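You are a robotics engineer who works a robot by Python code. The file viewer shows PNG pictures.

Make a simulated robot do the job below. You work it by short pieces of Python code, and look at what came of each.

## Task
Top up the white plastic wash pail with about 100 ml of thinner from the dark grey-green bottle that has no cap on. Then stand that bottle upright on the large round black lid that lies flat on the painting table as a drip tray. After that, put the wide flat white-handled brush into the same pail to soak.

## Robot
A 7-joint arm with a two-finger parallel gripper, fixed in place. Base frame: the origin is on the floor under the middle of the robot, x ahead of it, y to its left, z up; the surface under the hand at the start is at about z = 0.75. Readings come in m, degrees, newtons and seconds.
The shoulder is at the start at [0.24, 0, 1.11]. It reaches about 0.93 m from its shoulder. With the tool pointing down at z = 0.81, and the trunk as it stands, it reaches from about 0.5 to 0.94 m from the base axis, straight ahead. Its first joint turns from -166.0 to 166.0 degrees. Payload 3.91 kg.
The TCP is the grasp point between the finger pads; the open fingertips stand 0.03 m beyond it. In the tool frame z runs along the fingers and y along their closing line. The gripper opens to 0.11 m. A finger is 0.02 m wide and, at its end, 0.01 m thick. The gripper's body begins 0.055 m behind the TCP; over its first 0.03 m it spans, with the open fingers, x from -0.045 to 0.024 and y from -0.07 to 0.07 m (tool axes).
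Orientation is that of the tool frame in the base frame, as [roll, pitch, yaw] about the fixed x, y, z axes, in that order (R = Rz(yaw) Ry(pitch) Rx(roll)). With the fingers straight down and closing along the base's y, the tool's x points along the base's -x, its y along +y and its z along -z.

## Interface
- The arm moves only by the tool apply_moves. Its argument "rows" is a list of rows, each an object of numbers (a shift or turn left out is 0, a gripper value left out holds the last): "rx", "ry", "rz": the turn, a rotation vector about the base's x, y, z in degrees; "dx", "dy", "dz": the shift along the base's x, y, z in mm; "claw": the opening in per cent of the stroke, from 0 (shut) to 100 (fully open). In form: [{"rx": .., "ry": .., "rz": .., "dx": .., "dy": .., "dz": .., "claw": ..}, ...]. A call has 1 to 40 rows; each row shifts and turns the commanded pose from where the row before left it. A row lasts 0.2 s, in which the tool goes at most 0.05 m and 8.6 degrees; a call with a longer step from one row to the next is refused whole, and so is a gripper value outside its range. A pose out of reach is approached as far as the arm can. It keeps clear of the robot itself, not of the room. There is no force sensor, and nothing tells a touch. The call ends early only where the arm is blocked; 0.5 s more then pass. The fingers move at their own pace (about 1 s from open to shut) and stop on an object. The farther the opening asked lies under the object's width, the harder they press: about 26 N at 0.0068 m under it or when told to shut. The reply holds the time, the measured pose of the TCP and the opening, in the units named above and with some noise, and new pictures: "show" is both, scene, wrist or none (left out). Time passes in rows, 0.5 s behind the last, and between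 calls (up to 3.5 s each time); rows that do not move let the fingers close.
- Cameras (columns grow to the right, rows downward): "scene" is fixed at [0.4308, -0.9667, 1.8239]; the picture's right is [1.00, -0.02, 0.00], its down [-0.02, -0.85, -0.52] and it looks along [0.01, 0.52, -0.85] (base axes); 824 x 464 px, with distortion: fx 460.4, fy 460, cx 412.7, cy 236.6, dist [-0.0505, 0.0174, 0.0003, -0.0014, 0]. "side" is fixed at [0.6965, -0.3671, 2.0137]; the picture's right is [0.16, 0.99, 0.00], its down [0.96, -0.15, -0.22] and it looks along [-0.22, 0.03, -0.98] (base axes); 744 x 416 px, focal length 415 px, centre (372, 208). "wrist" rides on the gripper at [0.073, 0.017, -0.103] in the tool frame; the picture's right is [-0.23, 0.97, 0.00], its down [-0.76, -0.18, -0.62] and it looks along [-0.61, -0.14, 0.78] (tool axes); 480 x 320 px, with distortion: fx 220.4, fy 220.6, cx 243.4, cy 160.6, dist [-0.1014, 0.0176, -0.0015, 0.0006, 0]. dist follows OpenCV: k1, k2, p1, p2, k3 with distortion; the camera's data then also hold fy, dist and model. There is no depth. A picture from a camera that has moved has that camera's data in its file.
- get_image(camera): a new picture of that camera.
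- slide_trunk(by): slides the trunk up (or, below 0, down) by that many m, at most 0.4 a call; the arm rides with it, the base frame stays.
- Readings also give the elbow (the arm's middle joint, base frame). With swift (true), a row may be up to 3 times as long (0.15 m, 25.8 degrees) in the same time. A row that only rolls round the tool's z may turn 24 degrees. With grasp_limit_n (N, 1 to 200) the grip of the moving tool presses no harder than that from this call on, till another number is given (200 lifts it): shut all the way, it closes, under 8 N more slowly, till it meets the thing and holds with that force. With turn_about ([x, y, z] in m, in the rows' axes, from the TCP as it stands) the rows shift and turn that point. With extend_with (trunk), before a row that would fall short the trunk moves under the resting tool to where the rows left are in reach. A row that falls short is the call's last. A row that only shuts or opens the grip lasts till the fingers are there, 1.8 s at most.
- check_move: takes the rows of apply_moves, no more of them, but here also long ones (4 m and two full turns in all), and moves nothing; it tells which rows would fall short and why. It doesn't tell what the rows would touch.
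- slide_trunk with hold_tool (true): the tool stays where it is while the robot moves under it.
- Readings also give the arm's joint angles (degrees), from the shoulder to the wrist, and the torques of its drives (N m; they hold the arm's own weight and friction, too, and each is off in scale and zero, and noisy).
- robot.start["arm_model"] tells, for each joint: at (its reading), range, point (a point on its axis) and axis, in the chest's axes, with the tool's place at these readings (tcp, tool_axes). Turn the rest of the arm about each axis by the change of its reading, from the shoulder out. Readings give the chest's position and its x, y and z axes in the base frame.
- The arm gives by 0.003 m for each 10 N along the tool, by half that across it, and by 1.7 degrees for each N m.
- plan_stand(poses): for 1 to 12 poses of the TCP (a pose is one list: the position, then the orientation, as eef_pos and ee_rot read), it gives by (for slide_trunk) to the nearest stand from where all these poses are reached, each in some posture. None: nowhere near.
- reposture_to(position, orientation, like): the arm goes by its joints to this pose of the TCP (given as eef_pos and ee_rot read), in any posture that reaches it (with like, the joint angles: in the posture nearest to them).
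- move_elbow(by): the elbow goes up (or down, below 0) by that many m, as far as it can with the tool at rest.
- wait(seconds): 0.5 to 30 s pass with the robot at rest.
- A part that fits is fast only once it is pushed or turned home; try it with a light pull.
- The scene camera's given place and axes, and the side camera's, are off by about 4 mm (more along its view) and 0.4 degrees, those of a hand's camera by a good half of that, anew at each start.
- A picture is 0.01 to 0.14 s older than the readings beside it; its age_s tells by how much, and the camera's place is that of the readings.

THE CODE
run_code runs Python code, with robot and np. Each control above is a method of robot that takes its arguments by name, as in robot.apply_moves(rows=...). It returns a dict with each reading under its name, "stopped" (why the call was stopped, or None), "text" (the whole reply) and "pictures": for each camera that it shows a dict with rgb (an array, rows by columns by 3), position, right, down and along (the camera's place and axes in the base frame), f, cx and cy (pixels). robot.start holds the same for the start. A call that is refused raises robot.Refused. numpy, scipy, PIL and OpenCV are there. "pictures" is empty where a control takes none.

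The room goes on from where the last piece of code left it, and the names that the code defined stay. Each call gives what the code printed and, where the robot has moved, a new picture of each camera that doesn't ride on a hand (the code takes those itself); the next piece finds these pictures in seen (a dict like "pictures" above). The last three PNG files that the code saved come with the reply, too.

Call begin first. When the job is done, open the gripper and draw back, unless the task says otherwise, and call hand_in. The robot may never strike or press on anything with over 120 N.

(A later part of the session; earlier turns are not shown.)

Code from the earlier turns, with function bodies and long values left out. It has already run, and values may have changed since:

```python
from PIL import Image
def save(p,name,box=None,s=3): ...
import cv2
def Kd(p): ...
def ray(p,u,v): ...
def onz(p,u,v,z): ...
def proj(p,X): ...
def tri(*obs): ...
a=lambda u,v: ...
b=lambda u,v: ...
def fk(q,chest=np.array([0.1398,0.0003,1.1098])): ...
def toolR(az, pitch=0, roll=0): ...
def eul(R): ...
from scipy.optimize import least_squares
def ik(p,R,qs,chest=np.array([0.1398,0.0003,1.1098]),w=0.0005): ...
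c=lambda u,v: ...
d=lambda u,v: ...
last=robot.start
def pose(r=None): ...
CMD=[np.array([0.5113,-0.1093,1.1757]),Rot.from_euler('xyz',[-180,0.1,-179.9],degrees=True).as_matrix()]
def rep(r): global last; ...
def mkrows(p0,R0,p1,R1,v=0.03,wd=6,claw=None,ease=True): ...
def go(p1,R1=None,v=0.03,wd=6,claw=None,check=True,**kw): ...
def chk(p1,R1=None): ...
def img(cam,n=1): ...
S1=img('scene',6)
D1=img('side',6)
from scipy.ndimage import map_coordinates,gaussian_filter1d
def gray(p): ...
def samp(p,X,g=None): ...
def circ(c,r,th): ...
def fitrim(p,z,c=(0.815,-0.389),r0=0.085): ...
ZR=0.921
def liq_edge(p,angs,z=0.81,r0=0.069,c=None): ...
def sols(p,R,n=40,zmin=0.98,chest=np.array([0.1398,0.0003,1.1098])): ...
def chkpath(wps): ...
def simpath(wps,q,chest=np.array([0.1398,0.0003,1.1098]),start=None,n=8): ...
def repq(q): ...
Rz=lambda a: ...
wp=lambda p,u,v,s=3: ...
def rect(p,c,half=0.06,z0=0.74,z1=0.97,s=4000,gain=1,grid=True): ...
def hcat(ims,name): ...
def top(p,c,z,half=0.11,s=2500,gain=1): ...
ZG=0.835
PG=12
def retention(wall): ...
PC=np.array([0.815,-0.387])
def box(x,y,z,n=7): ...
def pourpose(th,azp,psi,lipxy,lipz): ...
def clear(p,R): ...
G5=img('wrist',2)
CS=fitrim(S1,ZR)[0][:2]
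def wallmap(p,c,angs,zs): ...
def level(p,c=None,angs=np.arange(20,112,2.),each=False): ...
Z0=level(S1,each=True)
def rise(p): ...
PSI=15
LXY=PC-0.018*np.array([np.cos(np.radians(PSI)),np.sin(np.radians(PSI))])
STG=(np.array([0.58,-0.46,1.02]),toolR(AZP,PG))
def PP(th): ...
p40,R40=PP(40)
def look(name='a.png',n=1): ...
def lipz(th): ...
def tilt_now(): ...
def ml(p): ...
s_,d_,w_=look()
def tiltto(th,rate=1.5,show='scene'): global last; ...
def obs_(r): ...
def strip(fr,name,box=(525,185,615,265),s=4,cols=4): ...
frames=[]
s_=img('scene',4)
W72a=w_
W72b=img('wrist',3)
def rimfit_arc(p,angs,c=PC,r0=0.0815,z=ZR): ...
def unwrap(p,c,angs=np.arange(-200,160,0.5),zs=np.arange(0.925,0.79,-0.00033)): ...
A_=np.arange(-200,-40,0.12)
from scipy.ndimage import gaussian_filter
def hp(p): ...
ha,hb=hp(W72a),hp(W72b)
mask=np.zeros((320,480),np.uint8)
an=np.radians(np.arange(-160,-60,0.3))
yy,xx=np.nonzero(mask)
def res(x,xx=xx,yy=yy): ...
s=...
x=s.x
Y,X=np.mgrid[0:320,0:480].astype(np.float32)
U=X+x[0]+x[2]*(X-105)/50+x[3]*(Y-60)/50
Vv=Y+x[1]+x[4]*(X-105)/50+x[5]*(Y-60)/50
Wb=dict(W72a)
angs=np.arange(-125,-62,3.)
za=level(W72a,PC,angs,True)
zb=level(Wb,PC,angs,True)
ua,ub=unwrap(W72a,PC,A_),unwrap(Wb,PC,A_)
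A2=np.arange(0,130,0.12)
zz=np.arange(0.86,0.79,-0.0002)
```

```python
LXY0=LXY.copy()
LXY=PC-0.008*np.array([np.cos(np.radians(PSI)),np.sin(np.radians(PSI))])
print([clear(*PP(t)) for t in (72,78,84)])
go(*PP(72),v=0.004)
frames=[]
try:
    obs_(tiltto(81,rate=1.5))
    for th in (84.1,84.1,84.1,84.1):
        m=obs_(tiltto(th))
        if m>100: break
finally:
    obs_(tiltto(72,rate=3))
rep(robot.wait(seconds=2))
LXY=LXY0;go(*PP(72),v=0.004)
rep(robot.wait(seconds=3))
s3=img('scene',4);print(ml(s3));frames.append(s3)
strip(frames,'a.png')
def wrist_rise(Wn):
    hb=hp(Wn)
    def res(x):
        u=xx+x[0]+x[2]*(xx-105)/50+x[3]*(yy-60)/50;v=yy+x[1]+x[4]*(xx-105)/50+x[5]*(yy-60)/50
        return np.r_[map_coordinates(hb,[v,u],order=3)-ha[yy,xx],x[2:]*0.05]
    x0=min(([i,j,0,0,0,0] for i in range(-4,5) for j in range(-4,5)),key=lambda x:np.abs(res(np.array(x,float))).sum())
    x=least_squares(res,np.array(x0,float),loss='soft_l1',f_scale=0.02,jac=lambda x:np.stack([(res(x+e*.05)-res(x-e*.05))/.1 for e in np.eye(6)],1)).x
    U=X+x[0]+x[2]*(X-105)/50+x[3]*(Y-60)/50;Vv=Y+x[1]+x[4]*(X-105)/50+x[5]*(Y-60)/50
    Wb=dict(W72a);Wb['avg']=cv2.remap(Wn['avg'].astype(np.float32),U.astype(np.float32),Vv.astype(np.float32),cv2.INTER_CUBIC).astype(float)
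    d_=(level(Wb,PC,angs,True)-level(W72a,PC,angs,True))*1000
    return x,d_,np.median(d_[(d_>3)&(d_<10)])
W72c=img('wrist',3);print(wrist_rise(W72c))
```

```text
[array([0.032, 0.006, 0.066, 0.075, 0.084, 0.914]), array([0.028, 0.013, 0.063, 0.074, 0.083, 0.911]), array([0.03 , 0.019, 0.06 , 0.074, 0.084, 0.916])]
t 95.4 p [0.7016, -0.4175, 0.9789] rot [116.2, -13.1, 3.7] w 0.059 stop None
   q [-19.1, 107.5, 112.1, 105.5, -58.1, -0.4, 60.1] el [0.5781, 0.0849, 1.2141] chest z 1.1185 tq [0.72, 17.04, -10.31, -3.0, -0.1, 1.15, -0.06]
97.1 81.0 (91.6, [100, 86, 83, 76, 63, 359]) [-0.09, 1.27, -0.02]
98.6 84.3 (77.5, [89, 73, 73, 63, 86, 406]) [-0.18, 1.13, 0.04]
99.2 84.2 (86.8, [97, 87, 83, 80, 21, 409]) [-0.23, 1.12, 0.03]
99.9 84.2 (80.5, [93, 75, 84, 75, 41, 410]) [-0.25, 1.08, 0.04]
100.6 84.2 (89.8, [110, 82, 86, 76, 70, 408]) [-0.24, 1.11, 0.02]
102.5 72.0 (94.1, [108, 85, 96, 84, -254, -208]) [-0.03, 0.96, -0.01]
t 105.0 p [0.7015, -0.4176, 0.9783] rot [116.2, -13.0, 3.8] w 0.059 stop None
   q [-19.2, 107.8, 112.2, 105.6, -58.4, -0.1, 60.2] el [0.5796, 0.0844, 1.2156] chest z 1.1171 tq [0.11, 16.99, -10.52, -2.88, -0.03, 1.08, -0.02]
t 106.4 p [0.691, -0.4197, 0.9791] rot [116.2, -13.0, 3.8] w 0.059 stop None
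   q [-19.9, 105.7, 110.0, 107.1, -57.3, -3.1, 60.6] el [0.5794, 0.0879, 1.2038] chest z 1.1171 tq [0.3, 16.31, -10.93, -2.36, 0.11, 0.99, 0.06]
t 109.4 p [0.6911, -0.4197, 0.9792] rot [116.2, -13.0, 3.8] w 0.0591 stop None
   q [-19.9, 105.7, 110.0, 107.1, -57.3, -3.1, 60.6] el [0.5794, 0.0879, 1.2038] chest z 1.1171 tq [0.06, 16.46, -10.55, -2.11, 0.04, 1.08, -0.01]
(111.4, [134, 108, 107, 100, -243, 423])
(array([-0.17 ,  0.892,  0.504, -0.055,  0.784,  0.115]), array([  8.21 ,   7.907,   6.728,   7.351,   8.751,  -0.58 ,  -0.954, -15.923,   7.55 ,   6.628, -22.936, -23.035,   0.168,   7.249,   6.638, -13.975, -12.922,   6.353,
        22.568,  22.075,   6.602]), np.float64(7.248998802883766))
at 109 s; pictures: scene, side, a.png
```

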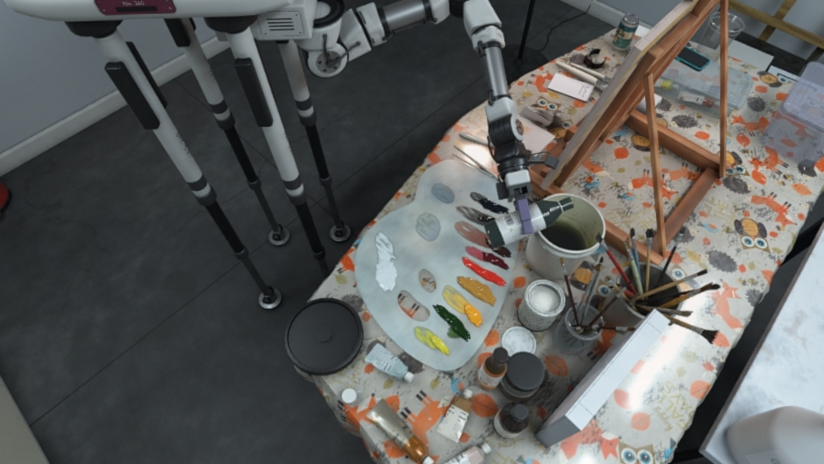

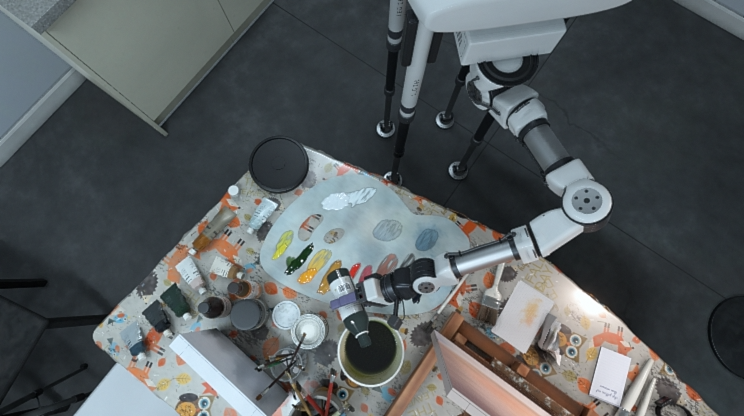

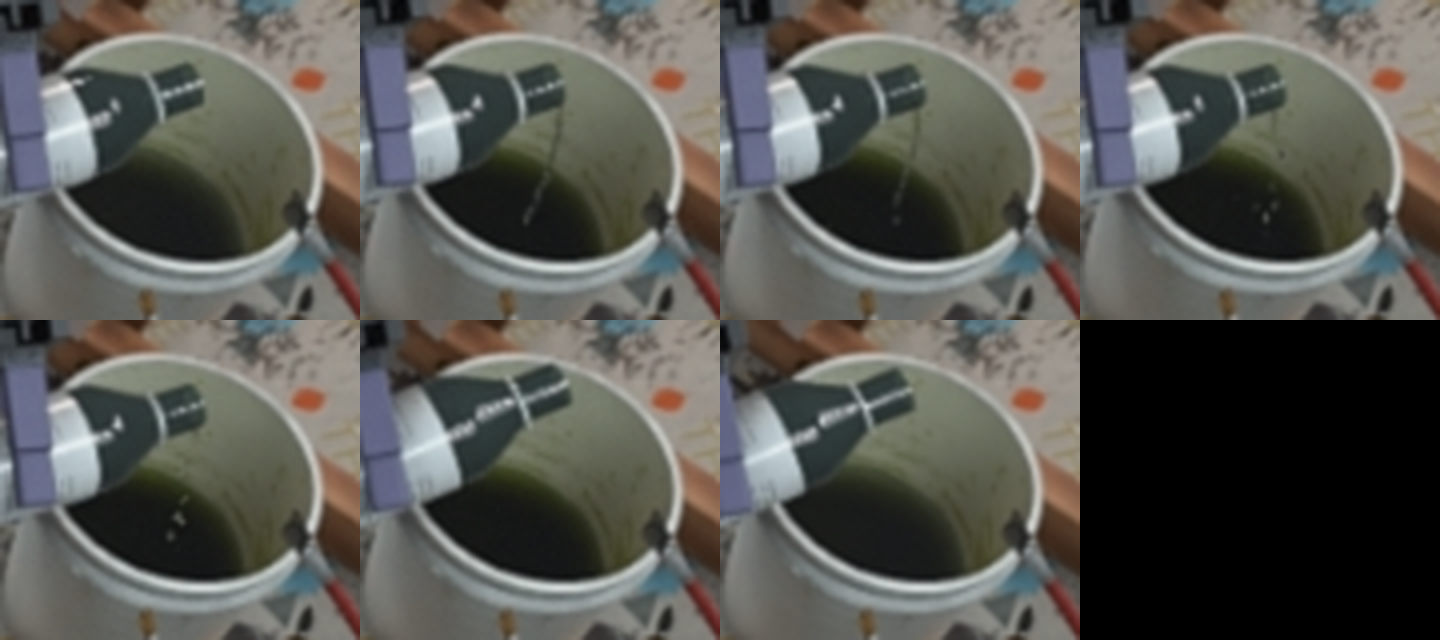

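```python
go(*PP(66),v=0.008,wd=2);go(*PP(60),v=0.008,wd=2);go(*PP(40),v=0.01,wd=2.5)
rep(robot.wait(seconds=1.5))
go(p40+[-0.08,-0.01,0.01],R40,v=0.015,wd=3)
go(*STG,v=0.015,wd=3)
rep(robot.wait(seconds=1))
S4=img('scene',4);D4=img('side',2);print(ml(S4),rise(S4))
G6=img('wrist',2)
hcat([Image.fromarray(p['rgb']).resize((720,480),Image.LANCZOS) for p in (G5,G6)],'a.png')
hcat([Image.fromarray(p['rgb']).crop((290,260,430,400)).resize((700,700),Image.LANCZOS) for p in (D1,D4)],'b.png')
LB=np.array([0.2288,-0.591]);DZL=0.0165
RL=toolR(-100,PG)
wps=[([0.40,-0.54,0.97],toolR(-80,PG)),([*LB,0.93],RL),([*LB,ZG+DZL+0.012],RL)]
simpath(wps+[([*LB,ZG+DZL],RL),(np.array([*LB,ZG+DZL])-RL[:,2]*0.1,RL)],np.array(last['joint angles']));r=chkpath(wps+[([*LB,ZG+DZL],RL),(np.array([*LB,ZG+DZL])-RL[:,2]*0.1,RL)])
```

```text
t 111.1 p [0.6936, -0.4196, 0.9875] rot [117.6, -18.8, 3.4] w 0.0591 stop None
   q [-20.9, 104.7, 107.2, 108.3, -53.3, -8.0, 62.5] el [0.579, 0.0952, 1.2004] chest z 1.1171 tq [-0.39, 16.59, -10.7, -2.45, 0.08, 1.05, -0.05]
t 112.7 p [0.6986, -0.4168, 0.9931] rot [118.5, -24.9, 2.9] w 0.059 stop None
   q [-21.9, 102.9, 104.8, 109.3, -48.2, -12.2, 64.3] el [0.5789, 0.1013, 1.188] chest z 1.1171 tq [-0.06, 15.7, -11.33, -1.76, 0.28, 0.82, 0.01]
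t 115.3 p [0.7197, -0.4135, 1.0083] rot [124.5, -44.0, -0.7] w 0.059 stop None
   q [-22.1, 101.7, 102.2, 110.2, -34.3, -21.3, 69.7] el [0.5803, 0.1032, 1.1797] chest z 1.1171 tq [0.25, 16.64, -10.95, -2.0, 0.49, 0.43, -0.01]
t 116.8 p [0.7196, -0.4135, 1.0084] rot [124.5, -44.0, -0.7] w 0.059 stop None
   q [-22.2, 101.7, 102.2, 110.2, -34.3, -21.3, 69.7] el [0.5803, 0.1032, 1.1797] chest z 1.1171 tq [0.21, 16.31, -11.23, -1.81, 0.45, 0.57, -0.02]
t 118.9 p [0.6394, -0.4219, 1.0177] rot [124.5, -44.0, -0.7] w 0.059 stop None
   q [-22.2, 99.0, 97.5, 122.7, -29.8, -35.1, 64.9] el [0.5822, 0.104, 1.1687] chest z 1.1171 tq [0.35, 13.7, -10.86, -1.37, 0.79, 0.36, -0.04]
t 122.7 p [0.5798, -0.461, 1.0213] rot [179.7, -77.8, -51.8] w 0.0591 stop None
   q [-7.1, 102.3, 105.3, 128.8, -5.1, -65.3, 73.9] el [0.597, 0.0098, 1.1837] chest z 1.1171 tq [0.26, 14.91, -9.94, -1.01, 1.23, -0.49, 0.04]
t 123.7 p [0.58, -0.461, 1.0212] rot [179.4, -77.8, -51.4] w 0.0591 stop None
   q [-7.1, 102.2, 105.3, 128.8, -5.1, -65.3, 73.8] el [0.597, 0.0098, 1.1837] chest z 1.1171 tq [0.18, 14.48, -9.77, -1.02, 1.32, -0.46, 0.0]
(110.9, [127, 106, 109, 95, 85, 93]) (np.float64(6.77), array([5.93, 7.98]), [np.float64(8.19), np.float64(6.59), np.float64(6.0), np.float64(6.07)])
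[ 0.4  -0.54  0.97] [  9.  96. 110. 128.   6. -55.  75.] [ 0.59  -0.086  1.134] 0.0
[ 0.229 -0.591  0.93 ] [ 28.  89. 112. 121.  12. -49.  77.] [ 0.543 -0.196  1.09 ] 0.0
[ 0.229 -0.591  0.863] [ 28.  81. 117. 115.  22. -48.  75.] [ 0.536 -0.194  1.036] 0.0
[ 0.229 -0.591  0.851] [ 28.  79. 117. 114.  24. -48.  74.] [ 0.534 -0.193  1.027] 0.0
[ 0.246 -0.495  0.872] [ 16.  82. 123. 132.  27. -53.  76.] [ 0.572 -0.126  1.044] 0.0
every row is in reach
at 124 s; pictures: scene, side, a.png, b.png
```

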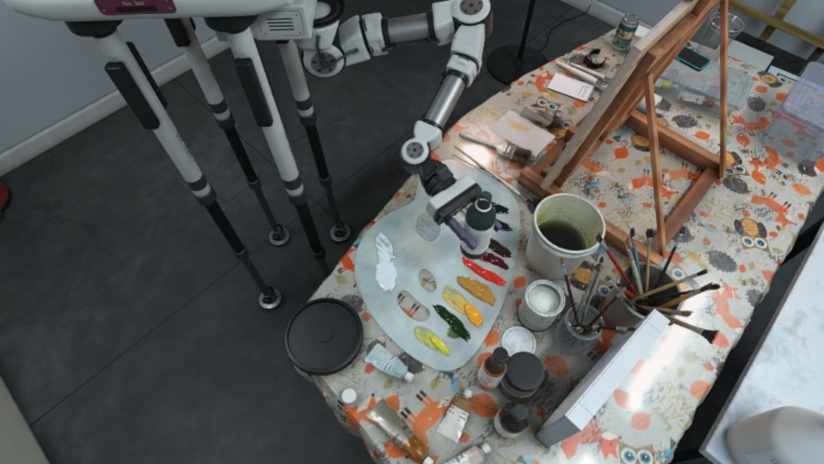

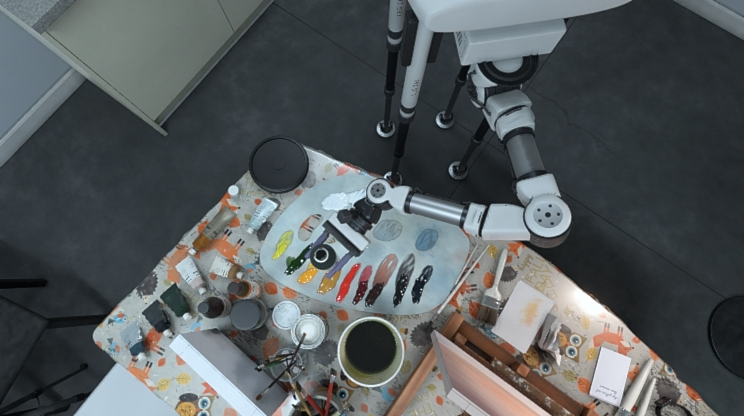

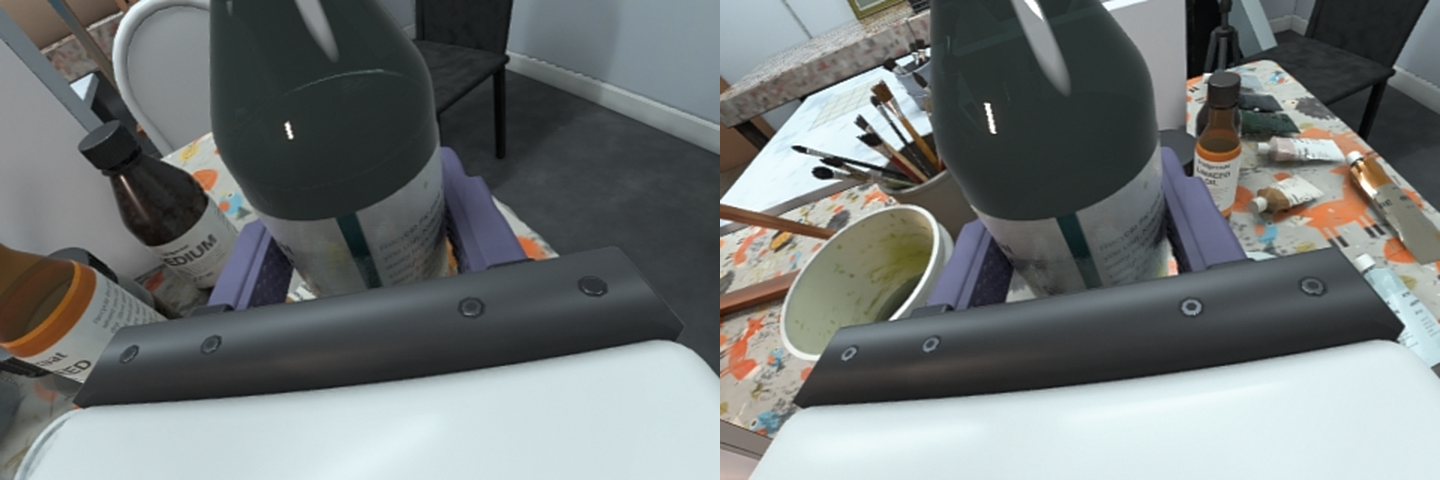

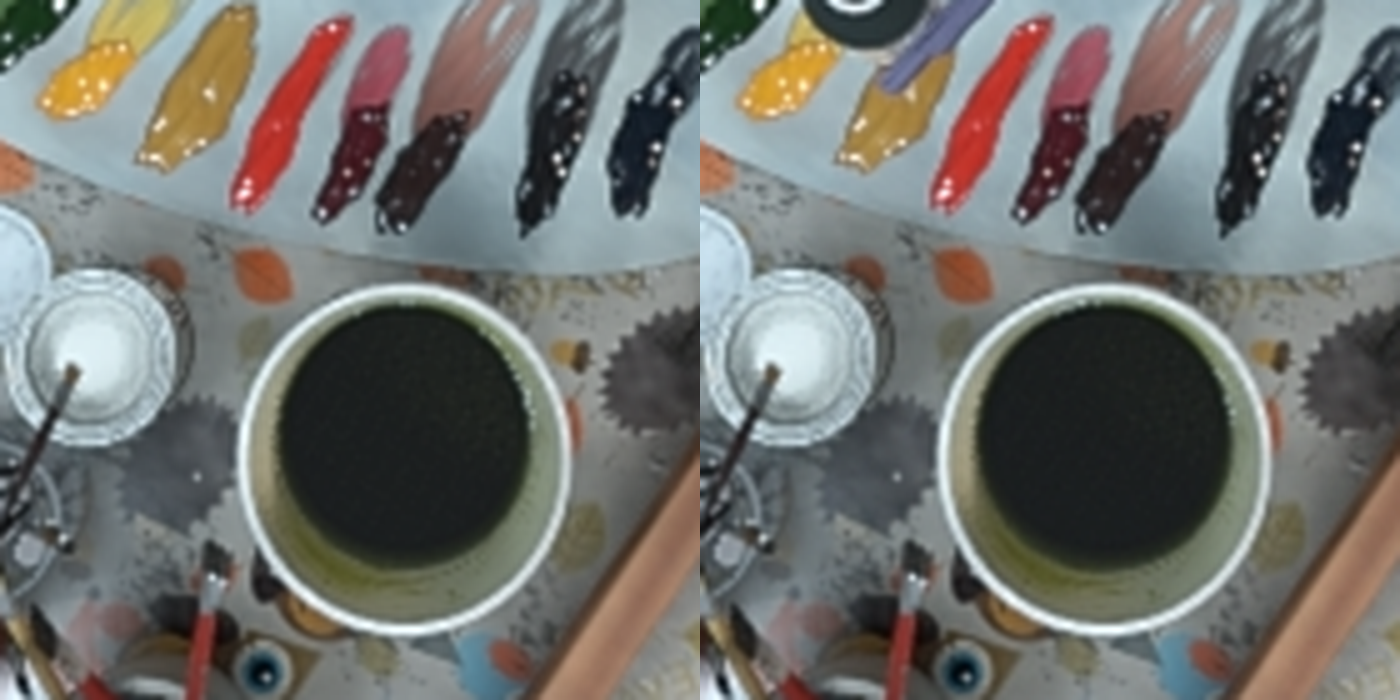

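```python
for w in wps: go(*w,v=0.02,wd=3)
s_=img('scene',2);d_=img('side',2);G7=img('wrist',2)
hcat([Image.fromarray(s_['rgb']).crop((270,260,390,380)).resize((720,720),Image.LANCZOS),Image.fromarray(d_['rgb']).crop((220,100,340,220)).resize((720,720),Image.LANCZOS)],'a.png');save(G7,'b.png',None,2)
```

```text
t 127.0 p [0.3993, -0.5396, 0.9704] rot [-178.8, -78.0, -81.3] w 0.0587 stop None
   q [8.7, 94.9, 110.2, 128.2, 7.1, -55.7, 75.4] el [0.5912, -0.0882, 1.1318] chest z 1.1149 tq [-0.08, 14.44, -10.08, 0.43, 1.19, -0.41, 0.03]
t 129.9 p [0.2274, -0.5907, 0.9304] rot [-179.6, -78.2, -100.1] w 0.0587 stop None
   q [28.0, 89.1, 111.4, 120.9, 11.4, -49.7, 76.8] el [0.5411, -0.1977, 1.091] chest z 1.1097 tq [-0.27, 15.17, -10.32, 1.39, 1.04, -0.41, 0.05]
t 131.6 p [0.2278, -0.591, 0.8647] rot [-179.7, -78.0, -100.1] w 0.0587 stop None
   q [28.4, 80.7, 116.3, 115.7, 21.3, -48.5, 75.3] el [0.5355, -0.1958, 1.0328] chest z 1.1097 tq [-0.15, 14.76, -10.37, 2.49, 1.14, -0.47, 0.0]
at 132 s; pictures: scene, side, a.png, b.png
```

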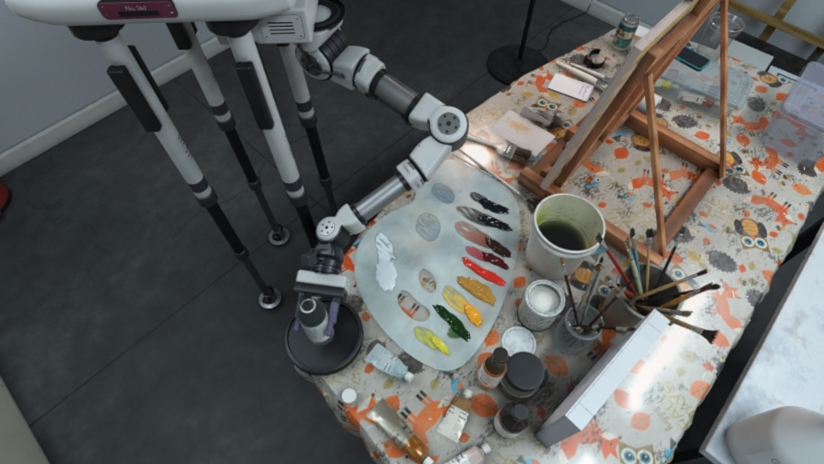

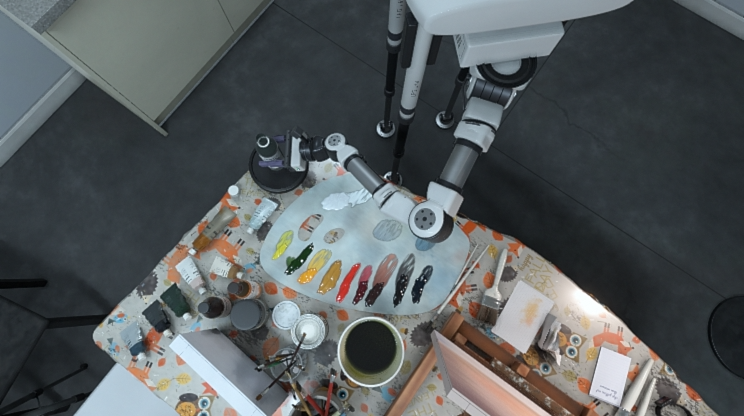

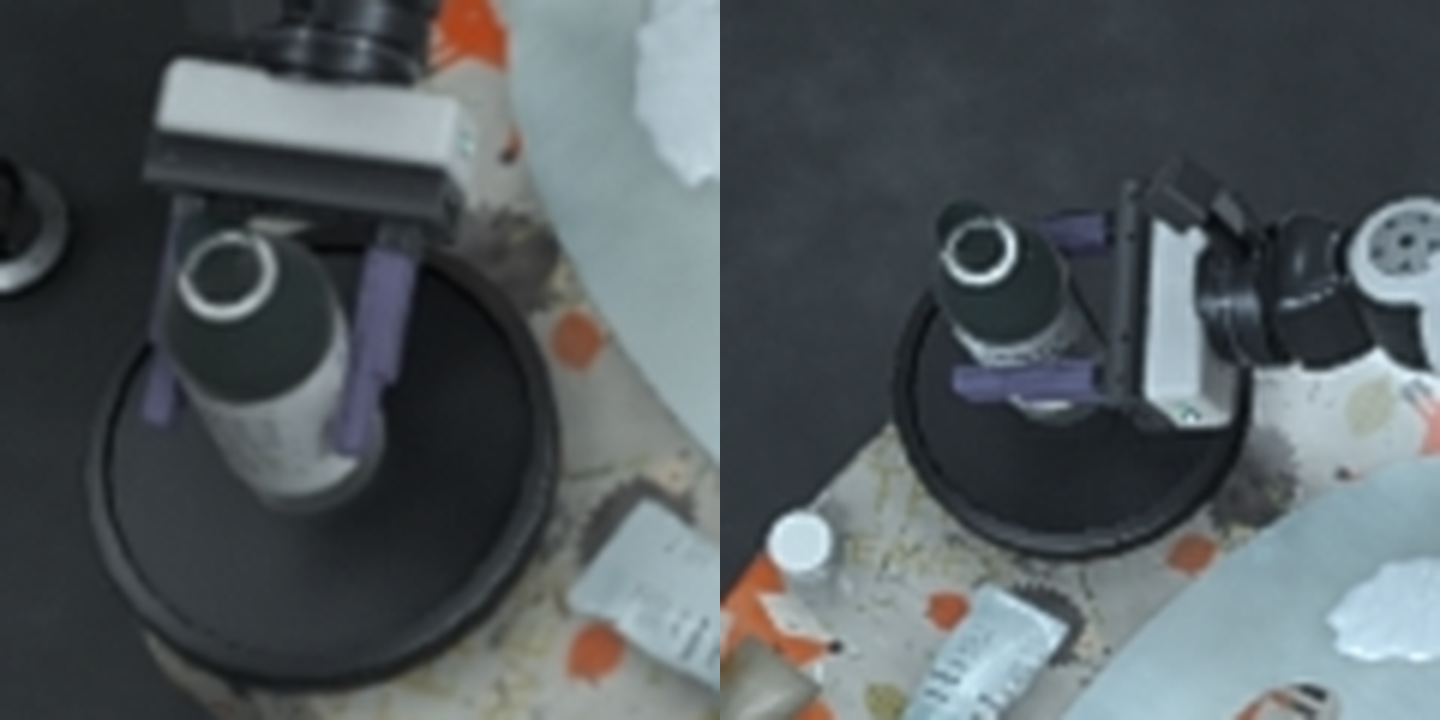

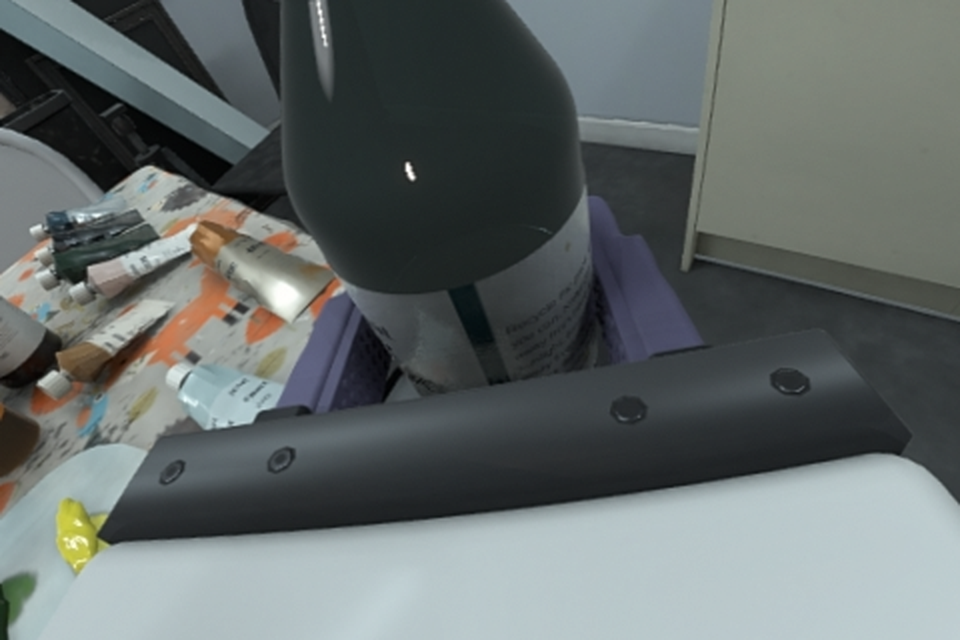

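```python
def quiet_go(p1,R1=None):
    global last
    R1=CMD[1] if R1 is None else R1
    last=robot.apply_moves(rows=mkrows(CMD[0],CMD[1],p1,R1,0.01,3,ease=False)+[{}]);CMD[0],CMD[1]=np.array(p1,float),R1
    return last
base=None
for z in np.arange(0.860,0.8455,-0.002):
    r=quiet_go([LB[0]+0.001,LB[1],z]);tq=np.array(r['joint torques'])
    print(round(z,4),r['eef_pos'],r['ee_rot'],tq)
    if base is None: base=tq
    if tq[4]<base[4]-0.35 or tq[1]<base[1]-2.0: print('touch');break
G8=img('wrist',2);save(G8,'b.png',None,2)
```

```text
0.86 [0.2294, -0.5921, 0.8615] [-179.7, -78.0, -100.0] [ -0.39  14.42 -10.1    1.89   1.16  -0.38  -0.03]
0.858 [0.2274, -0.592, 0.8579] [-179.7, -78.1, -100.1] [ -0.55  15.23 -10.04   1.94   1.13  -0.38  -0.03]
0.856 [0.2292, -0.5928, 0.8571] [-179.5, -78.1, -100.3] [ 0.23 14.39 -9.49  1.85  1.04 -0.3  -0.03]
0.854 [0.2292, -0.5928, 0.857] [-179.2, -78.1, -100.5] [ 0.26 13.53 -6.54  2.13  0.03 -0.05  0.04]
touch
at 134 s; pictures: scene, side, b.png
```

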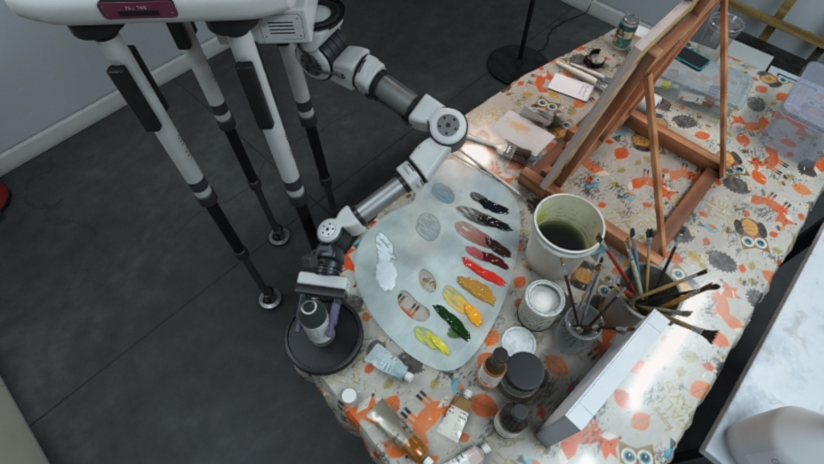

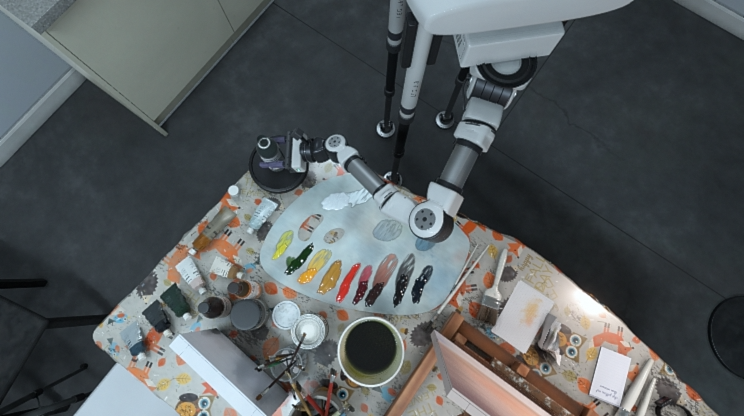

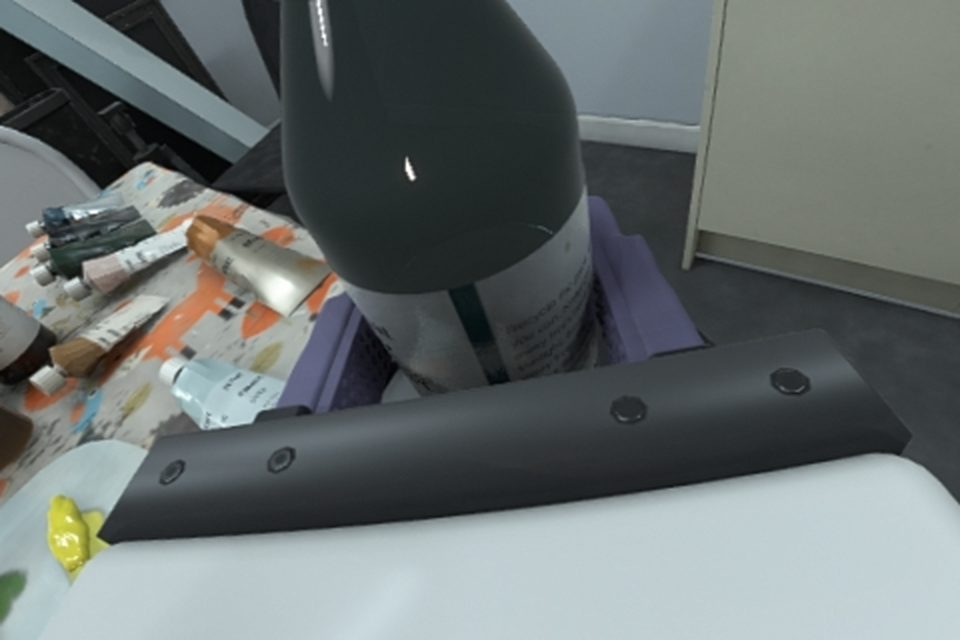

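```python
r=quiet_go(CMD[0]+[0,0,0.001]);print(r['eef_pos'],r['joint torques'])
rep(robot.apply_moves(rows=[dict(claw=58),dict(claw=58),dict(claw=58)]))
G9=img('wrist',1)
rep(robot.apply_moves(rows=[dict(claw=70),dict(claw=100),dict(claw=100)]))
G10=img('wrist',1)
hcat([Image.fromarray(p['rgb']).resize((720,480),Image.LANCZOS) for p in (G9,G10)],'a.png')
```

```text
[0.2292, -0.5924, 0.8571] [-0.38, 12.99, -7.29, 2.22, 0.36, -0.15, -0.05]
t 135.5 p [0.2287, -0.5906, 0.8572] rot [-179.2, -78.2, -100.5] w 0.0639 stop None
   q [28.2, 79.7, 116.8, 115.0, 22.8, -48.2, 75.0] el [0.5345, -0.1938, 1.0295] chest z 1.1097 tq [0.04, 13.78, -8.98, 2.37, 0.83, -0.34, 0.02]
t 136.9 p [0.2286, -0.5906, 0.8572] rot [-179.2, -78.2, -100.5] w 0.1096 stop None
   q [28.2, 79.7, 116.8, 115.0, 22.8, -48.2, 75.0] el [0.5345, -0.1938, 1.0295] chest z 1.1097 tq [0.09, 14.39, -8.81, 2.32, 0.76, -0.3, 0.0]
at 137 s; pictures: scene, side, a.png
```

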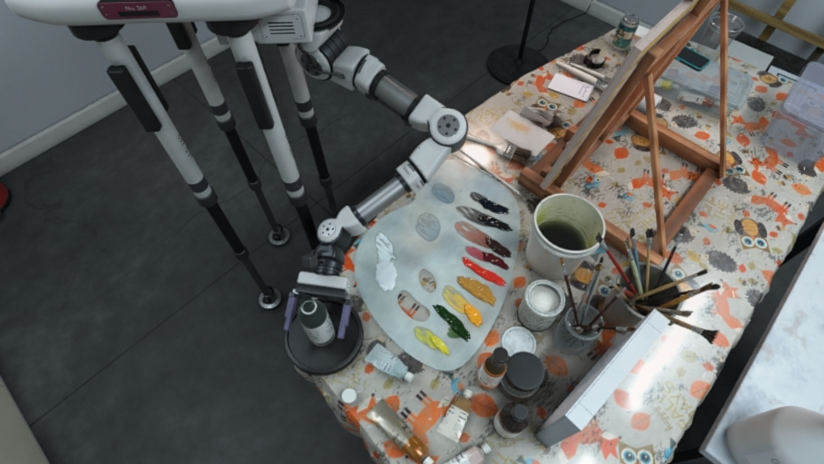

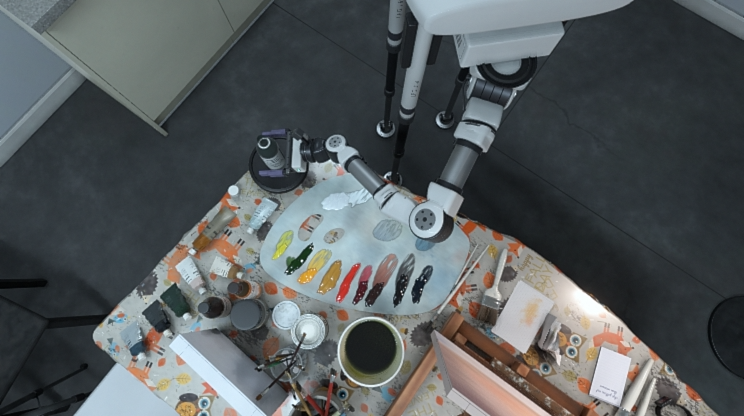

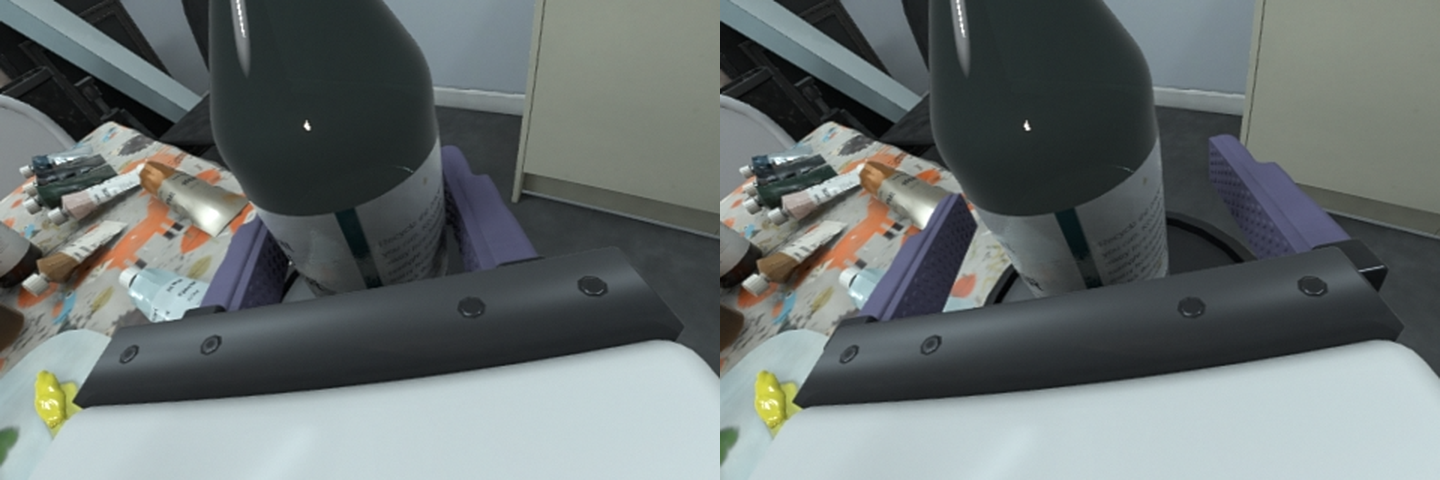

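```python
pb=CMD[0]-RL[:,2]*0.095
r=chkpath([(pb,RL)])
go(pb,RL,v=0.015)
G11=img('wrist',2);save(G11,'a.png',None,2.5)
rect(G11,LB,half=0.06,z0=0.74,z1=0.97,gain=1.6).save('b.png')
```

```text
every row is in reach
t 139.2 p [0.243, -0.4992, 0.8769] rot [-179.1, -78.2, -100.6] w 0.1096 stop None
   q [16.8, 82.8, 122.1, 131.6, 26.4, -53.6, 76.3] el [0.5715, -0.1324, 1.0425] chest z 1.1096 tq [-0.19, 12.62, -7.78, 3.06, 0.78, -0.37, 0.02]
at 139 s; pictures: scene, side, a.png, b.png
```

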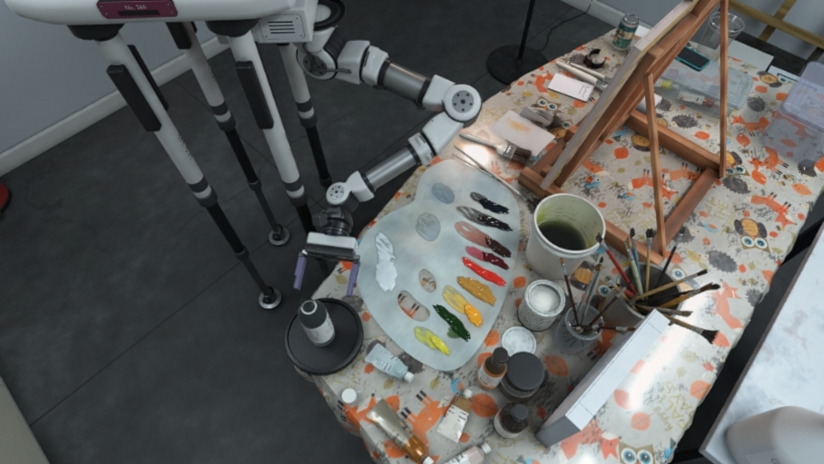

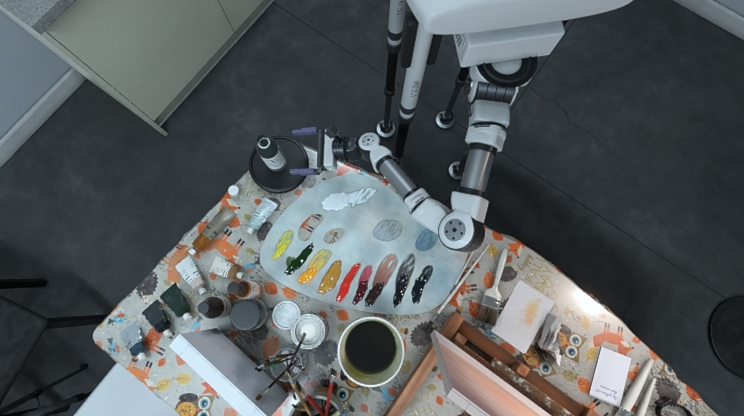

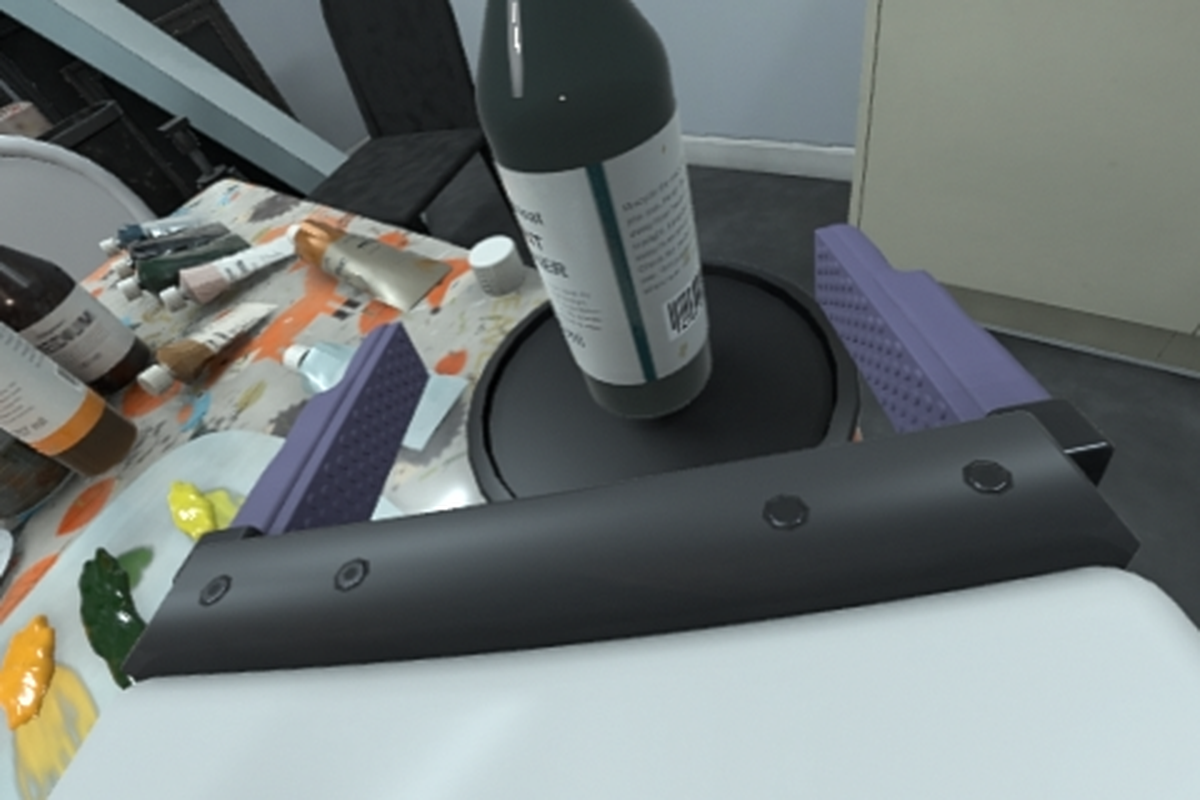

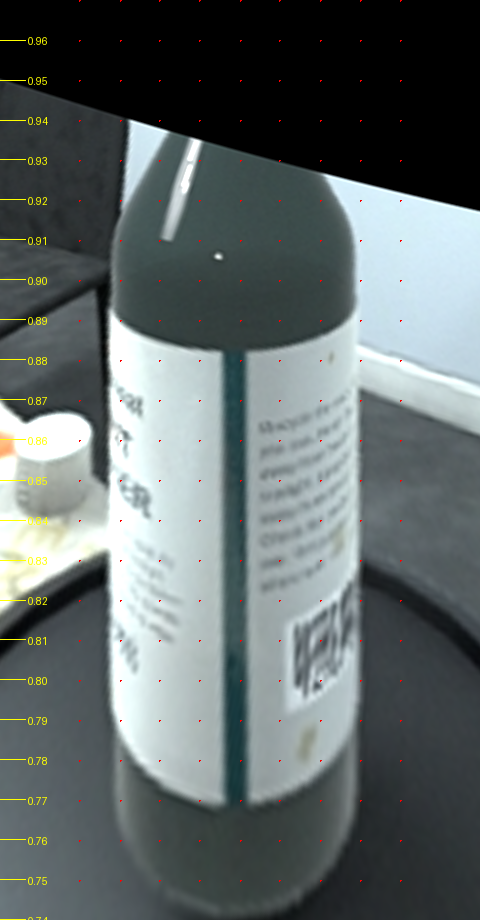

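```python
AZB=-28.8
Rpick=toolR(AZB,60,180)
wps=[([0.38,-0.45,0.98],toolR(-100,30)),([0.55,-0.25,1.02],toolR(-70,80)),([0.58,-0.10,1.02],toolR(30,90)),([0.60,0.03,0.98],toolR(151.2,90)),([0.62,0.05,0.88],toolR(AZB,80,180)),([0.62,0.053,0.785],Rpick)]
ch=np.array(last['chest position'])
q=simpath(wps,np.array(last['joint angles']),ch);r=chkpath(wps)
w2=[([0.55,0.05,1.05],Rpick),([0.56,-0.1,1.10],toolR(AZB,60,90)),([0.58,-0.33,1.13],toolR(-15,40)),([0.80,-0.39,1.15],toolR(-15,35)),([0.845,-0.395,0.953],toolR(-15,45))]
simpath(w2,q,ch,start=[np.array(wps[-1][0]),wps[-1][1]]);r=chkpath(wps+w2)
```

```text
[ 0.38 -0.45  0.98] [ -4. 121. 109. 138.  -4. -22.  70.] [ 0.557 -0.013  1.284] 0.0001
[ 0.55 -0.25  1.02] [ -33.  124.   87.  127. -116.  -63.  158.] [0.509 0.132 1.313] 0.0001
[ 0.58 -0.1   1.02] [ -55.  124.   85.  129. -120.  -73.   79.] [0.44  0.222 1.314] 0.0001
[0.6  0.03 0.98] [ -73.  124.   92.  130. -116.  -67.  -23.] [0.364 0.274 1.31 ] 0.0001
[0.62 0.05 0.88] [-72. 115. 108. 132. -93. -52. -28.] [0.374 0.303 1.253] 0.0001
[0.62  0.053 0.785] [-82.  95. 121. 135. -50. -40. -41.] [0.324 0.351 1.125] 0.0001
every row is in reach
[0.55 0.05 1.05] [-107.  114.   68.  147. -113.  -52.  -17.] [0.177 0.319 1.266] 0.0239
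[ 0.56 -0.1   1.1 ] [ -79.  124.   59.  144. -111.  -57. -140.] [0.324 0.277 1.326] 0.0003
[ 0.58 -0.33  1.13] [ -41.  124.  104.  146. -164.   48. -149.] [0.491 0.174 1.304] 1.8394
[ 0.8  -0.39  1.15] [ -19.  124.  115.   98. -164.   13. -160.] [0.54  0.071 1.299] 1.5146
[ 0.845 -0.395  0.953] [   5.  124.  147.   85. -164.    1. -172.] [ 0.553 -0.045  1.286] 1.0229
Traceback (most recent call last):
  File "code39", line 8, in <module>
    simpath(w2,q,ch,start=[np.array(wps[-1][0]),wps[-1][1]]);r=chkpath(wps+w2)
                                                               ~~~~~~~^^^^^^^^
  File "code8", line 7, in chkpath
    r=robot.check_move(rows=rows);print(r['text']);return r
Refused: the rows must be a list of 1 to 40 entries
at 139 s; pictures: scene, side
```

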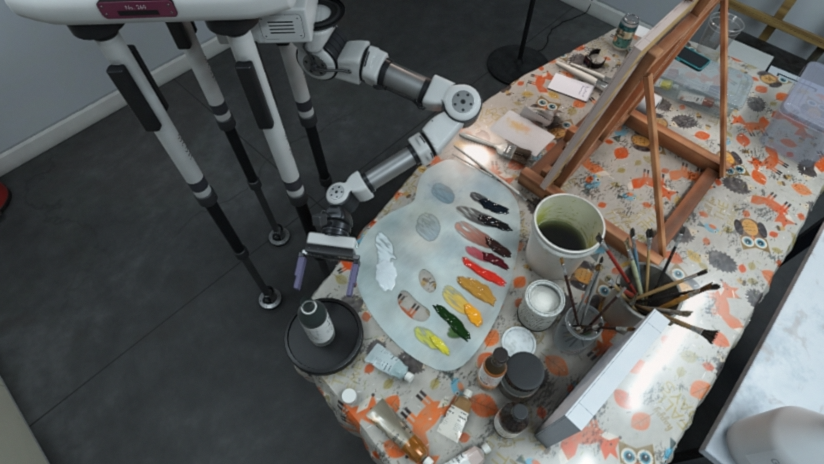

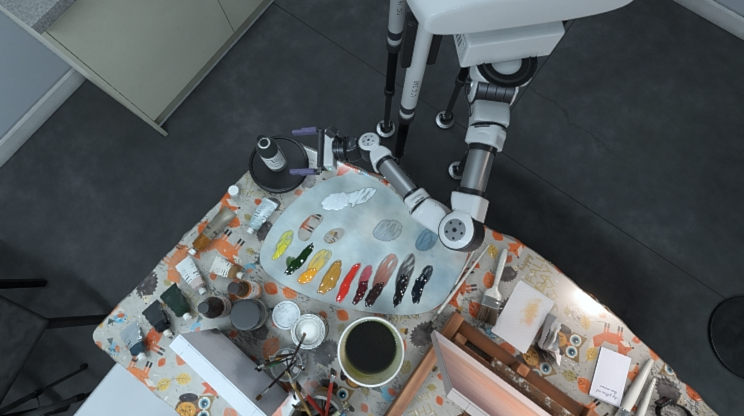

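```python
w2=[([0.60,0.03,0.95],toolR(AZB,70,180)),([0.60,-0.08,1.02],toolR(AZB,70,180)),([0.60,-0.22,1.08],toolR(AZB,60,-90)),([0.62,-0.37,1.13],toolR(-15,40)),([0.80,-0.39,1.15],toolR(-15,35)),([0.845,-0.395,0.953],toolR(-15,45))]
simpath(w2,q,ch,start=[np.array(wps[-1][0]),wps[-1][1]])
for w in wps[:4]:
    r=go(*w,v=0.03,wd=7)
    if r['stopped']: break
B1=img('wrist',2);save(B1,'a.png',None,3)
```

```text
[0.6  0.03 0.95] [-84. 117.  93. 141. -95. -50. -31.] [0.312 0.315 1.27 ] 0.0001
[ 0.6  -0.08  1.02] [ -69.  124.   81.  139. -105.  -56.  -46.] [0.379 0.262 1.316] 0.0
[ 0.6  -0.22  1.08] [-45. 124.  75. 133. -96. -64.  21.] [0.471 0.184 1.319] 0.0001
[ 0.62 -0.37  1.13] [-11. 124.  84. 119. -72. -84.  81.] [0.538 0.022 1.314] 0.0001
[ 0.8  -0.39  1.15] [ -8. 118.  93.  92. -64. -70. 100.] [0.562 0.007 1.276] 0.0001
[ 0.845 -0.395  0.953] [ -2. 101. 105.  83. -58. -61. 100.] [ 0.596 -0.021  1.172] 0.0
t 141.5 p [0.3775, -0.4508, 0.9813] rot [-179.5, -59.8, -100.4] w 0.1096 stop None
   q [-5.0, 117.6, 106.8, 138.0, -12.8, -22.9, 81.3] el [0.5657, -0.0061, 1.2657] chest z 1.1077 tq [-0.71, 10.82, -6.75, -2.27, 0.42, -0.16, -0.03]
t 144.3 p [0.5491, -0.2499, 1.0224] rot [179.9, -9.8, -70.3] w 0.1096 stop None
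   q [-30.2, 105.3, 78.0, 126.9, -104.7, -81.5, 151.7] el [0.5571, 0.1418, 1.2145] chest z 1.1105 tq [0.56, 12.84, -7.78, -2.99, 0.05, 0.13, -0.04]
t 148.3 p [0.5792, -0.1, 1.0213] rot [179.9, 0.1, 30.0] w 0.1096 stop None
   q [-52.3, 108.1, 77.6, 129.4, -111.8, -87.6, 71.4] el [0.4742, 0.2496, 1.2285] chest z 1.1076 tq [0.26, 11.22, -7.65, -3.27, -0.01, 0.0, 0.06]
t 152.9 p [0.5995, 0.0313, 0.9833] rot [180.0, -0.3, 151.1] w 0.1096 stop None
   q [-72.0, 107.1, 84.1, 129.7, -106.9, -83.7, -28.8] el [0.381, 0.3153, 1.2176] chest z 1.1097 tq [-0.08, 12.75, -8.11, -2.63, -0.1, -0.11, 0.05]
at 153 s; pictures: scene, side, a.png
```

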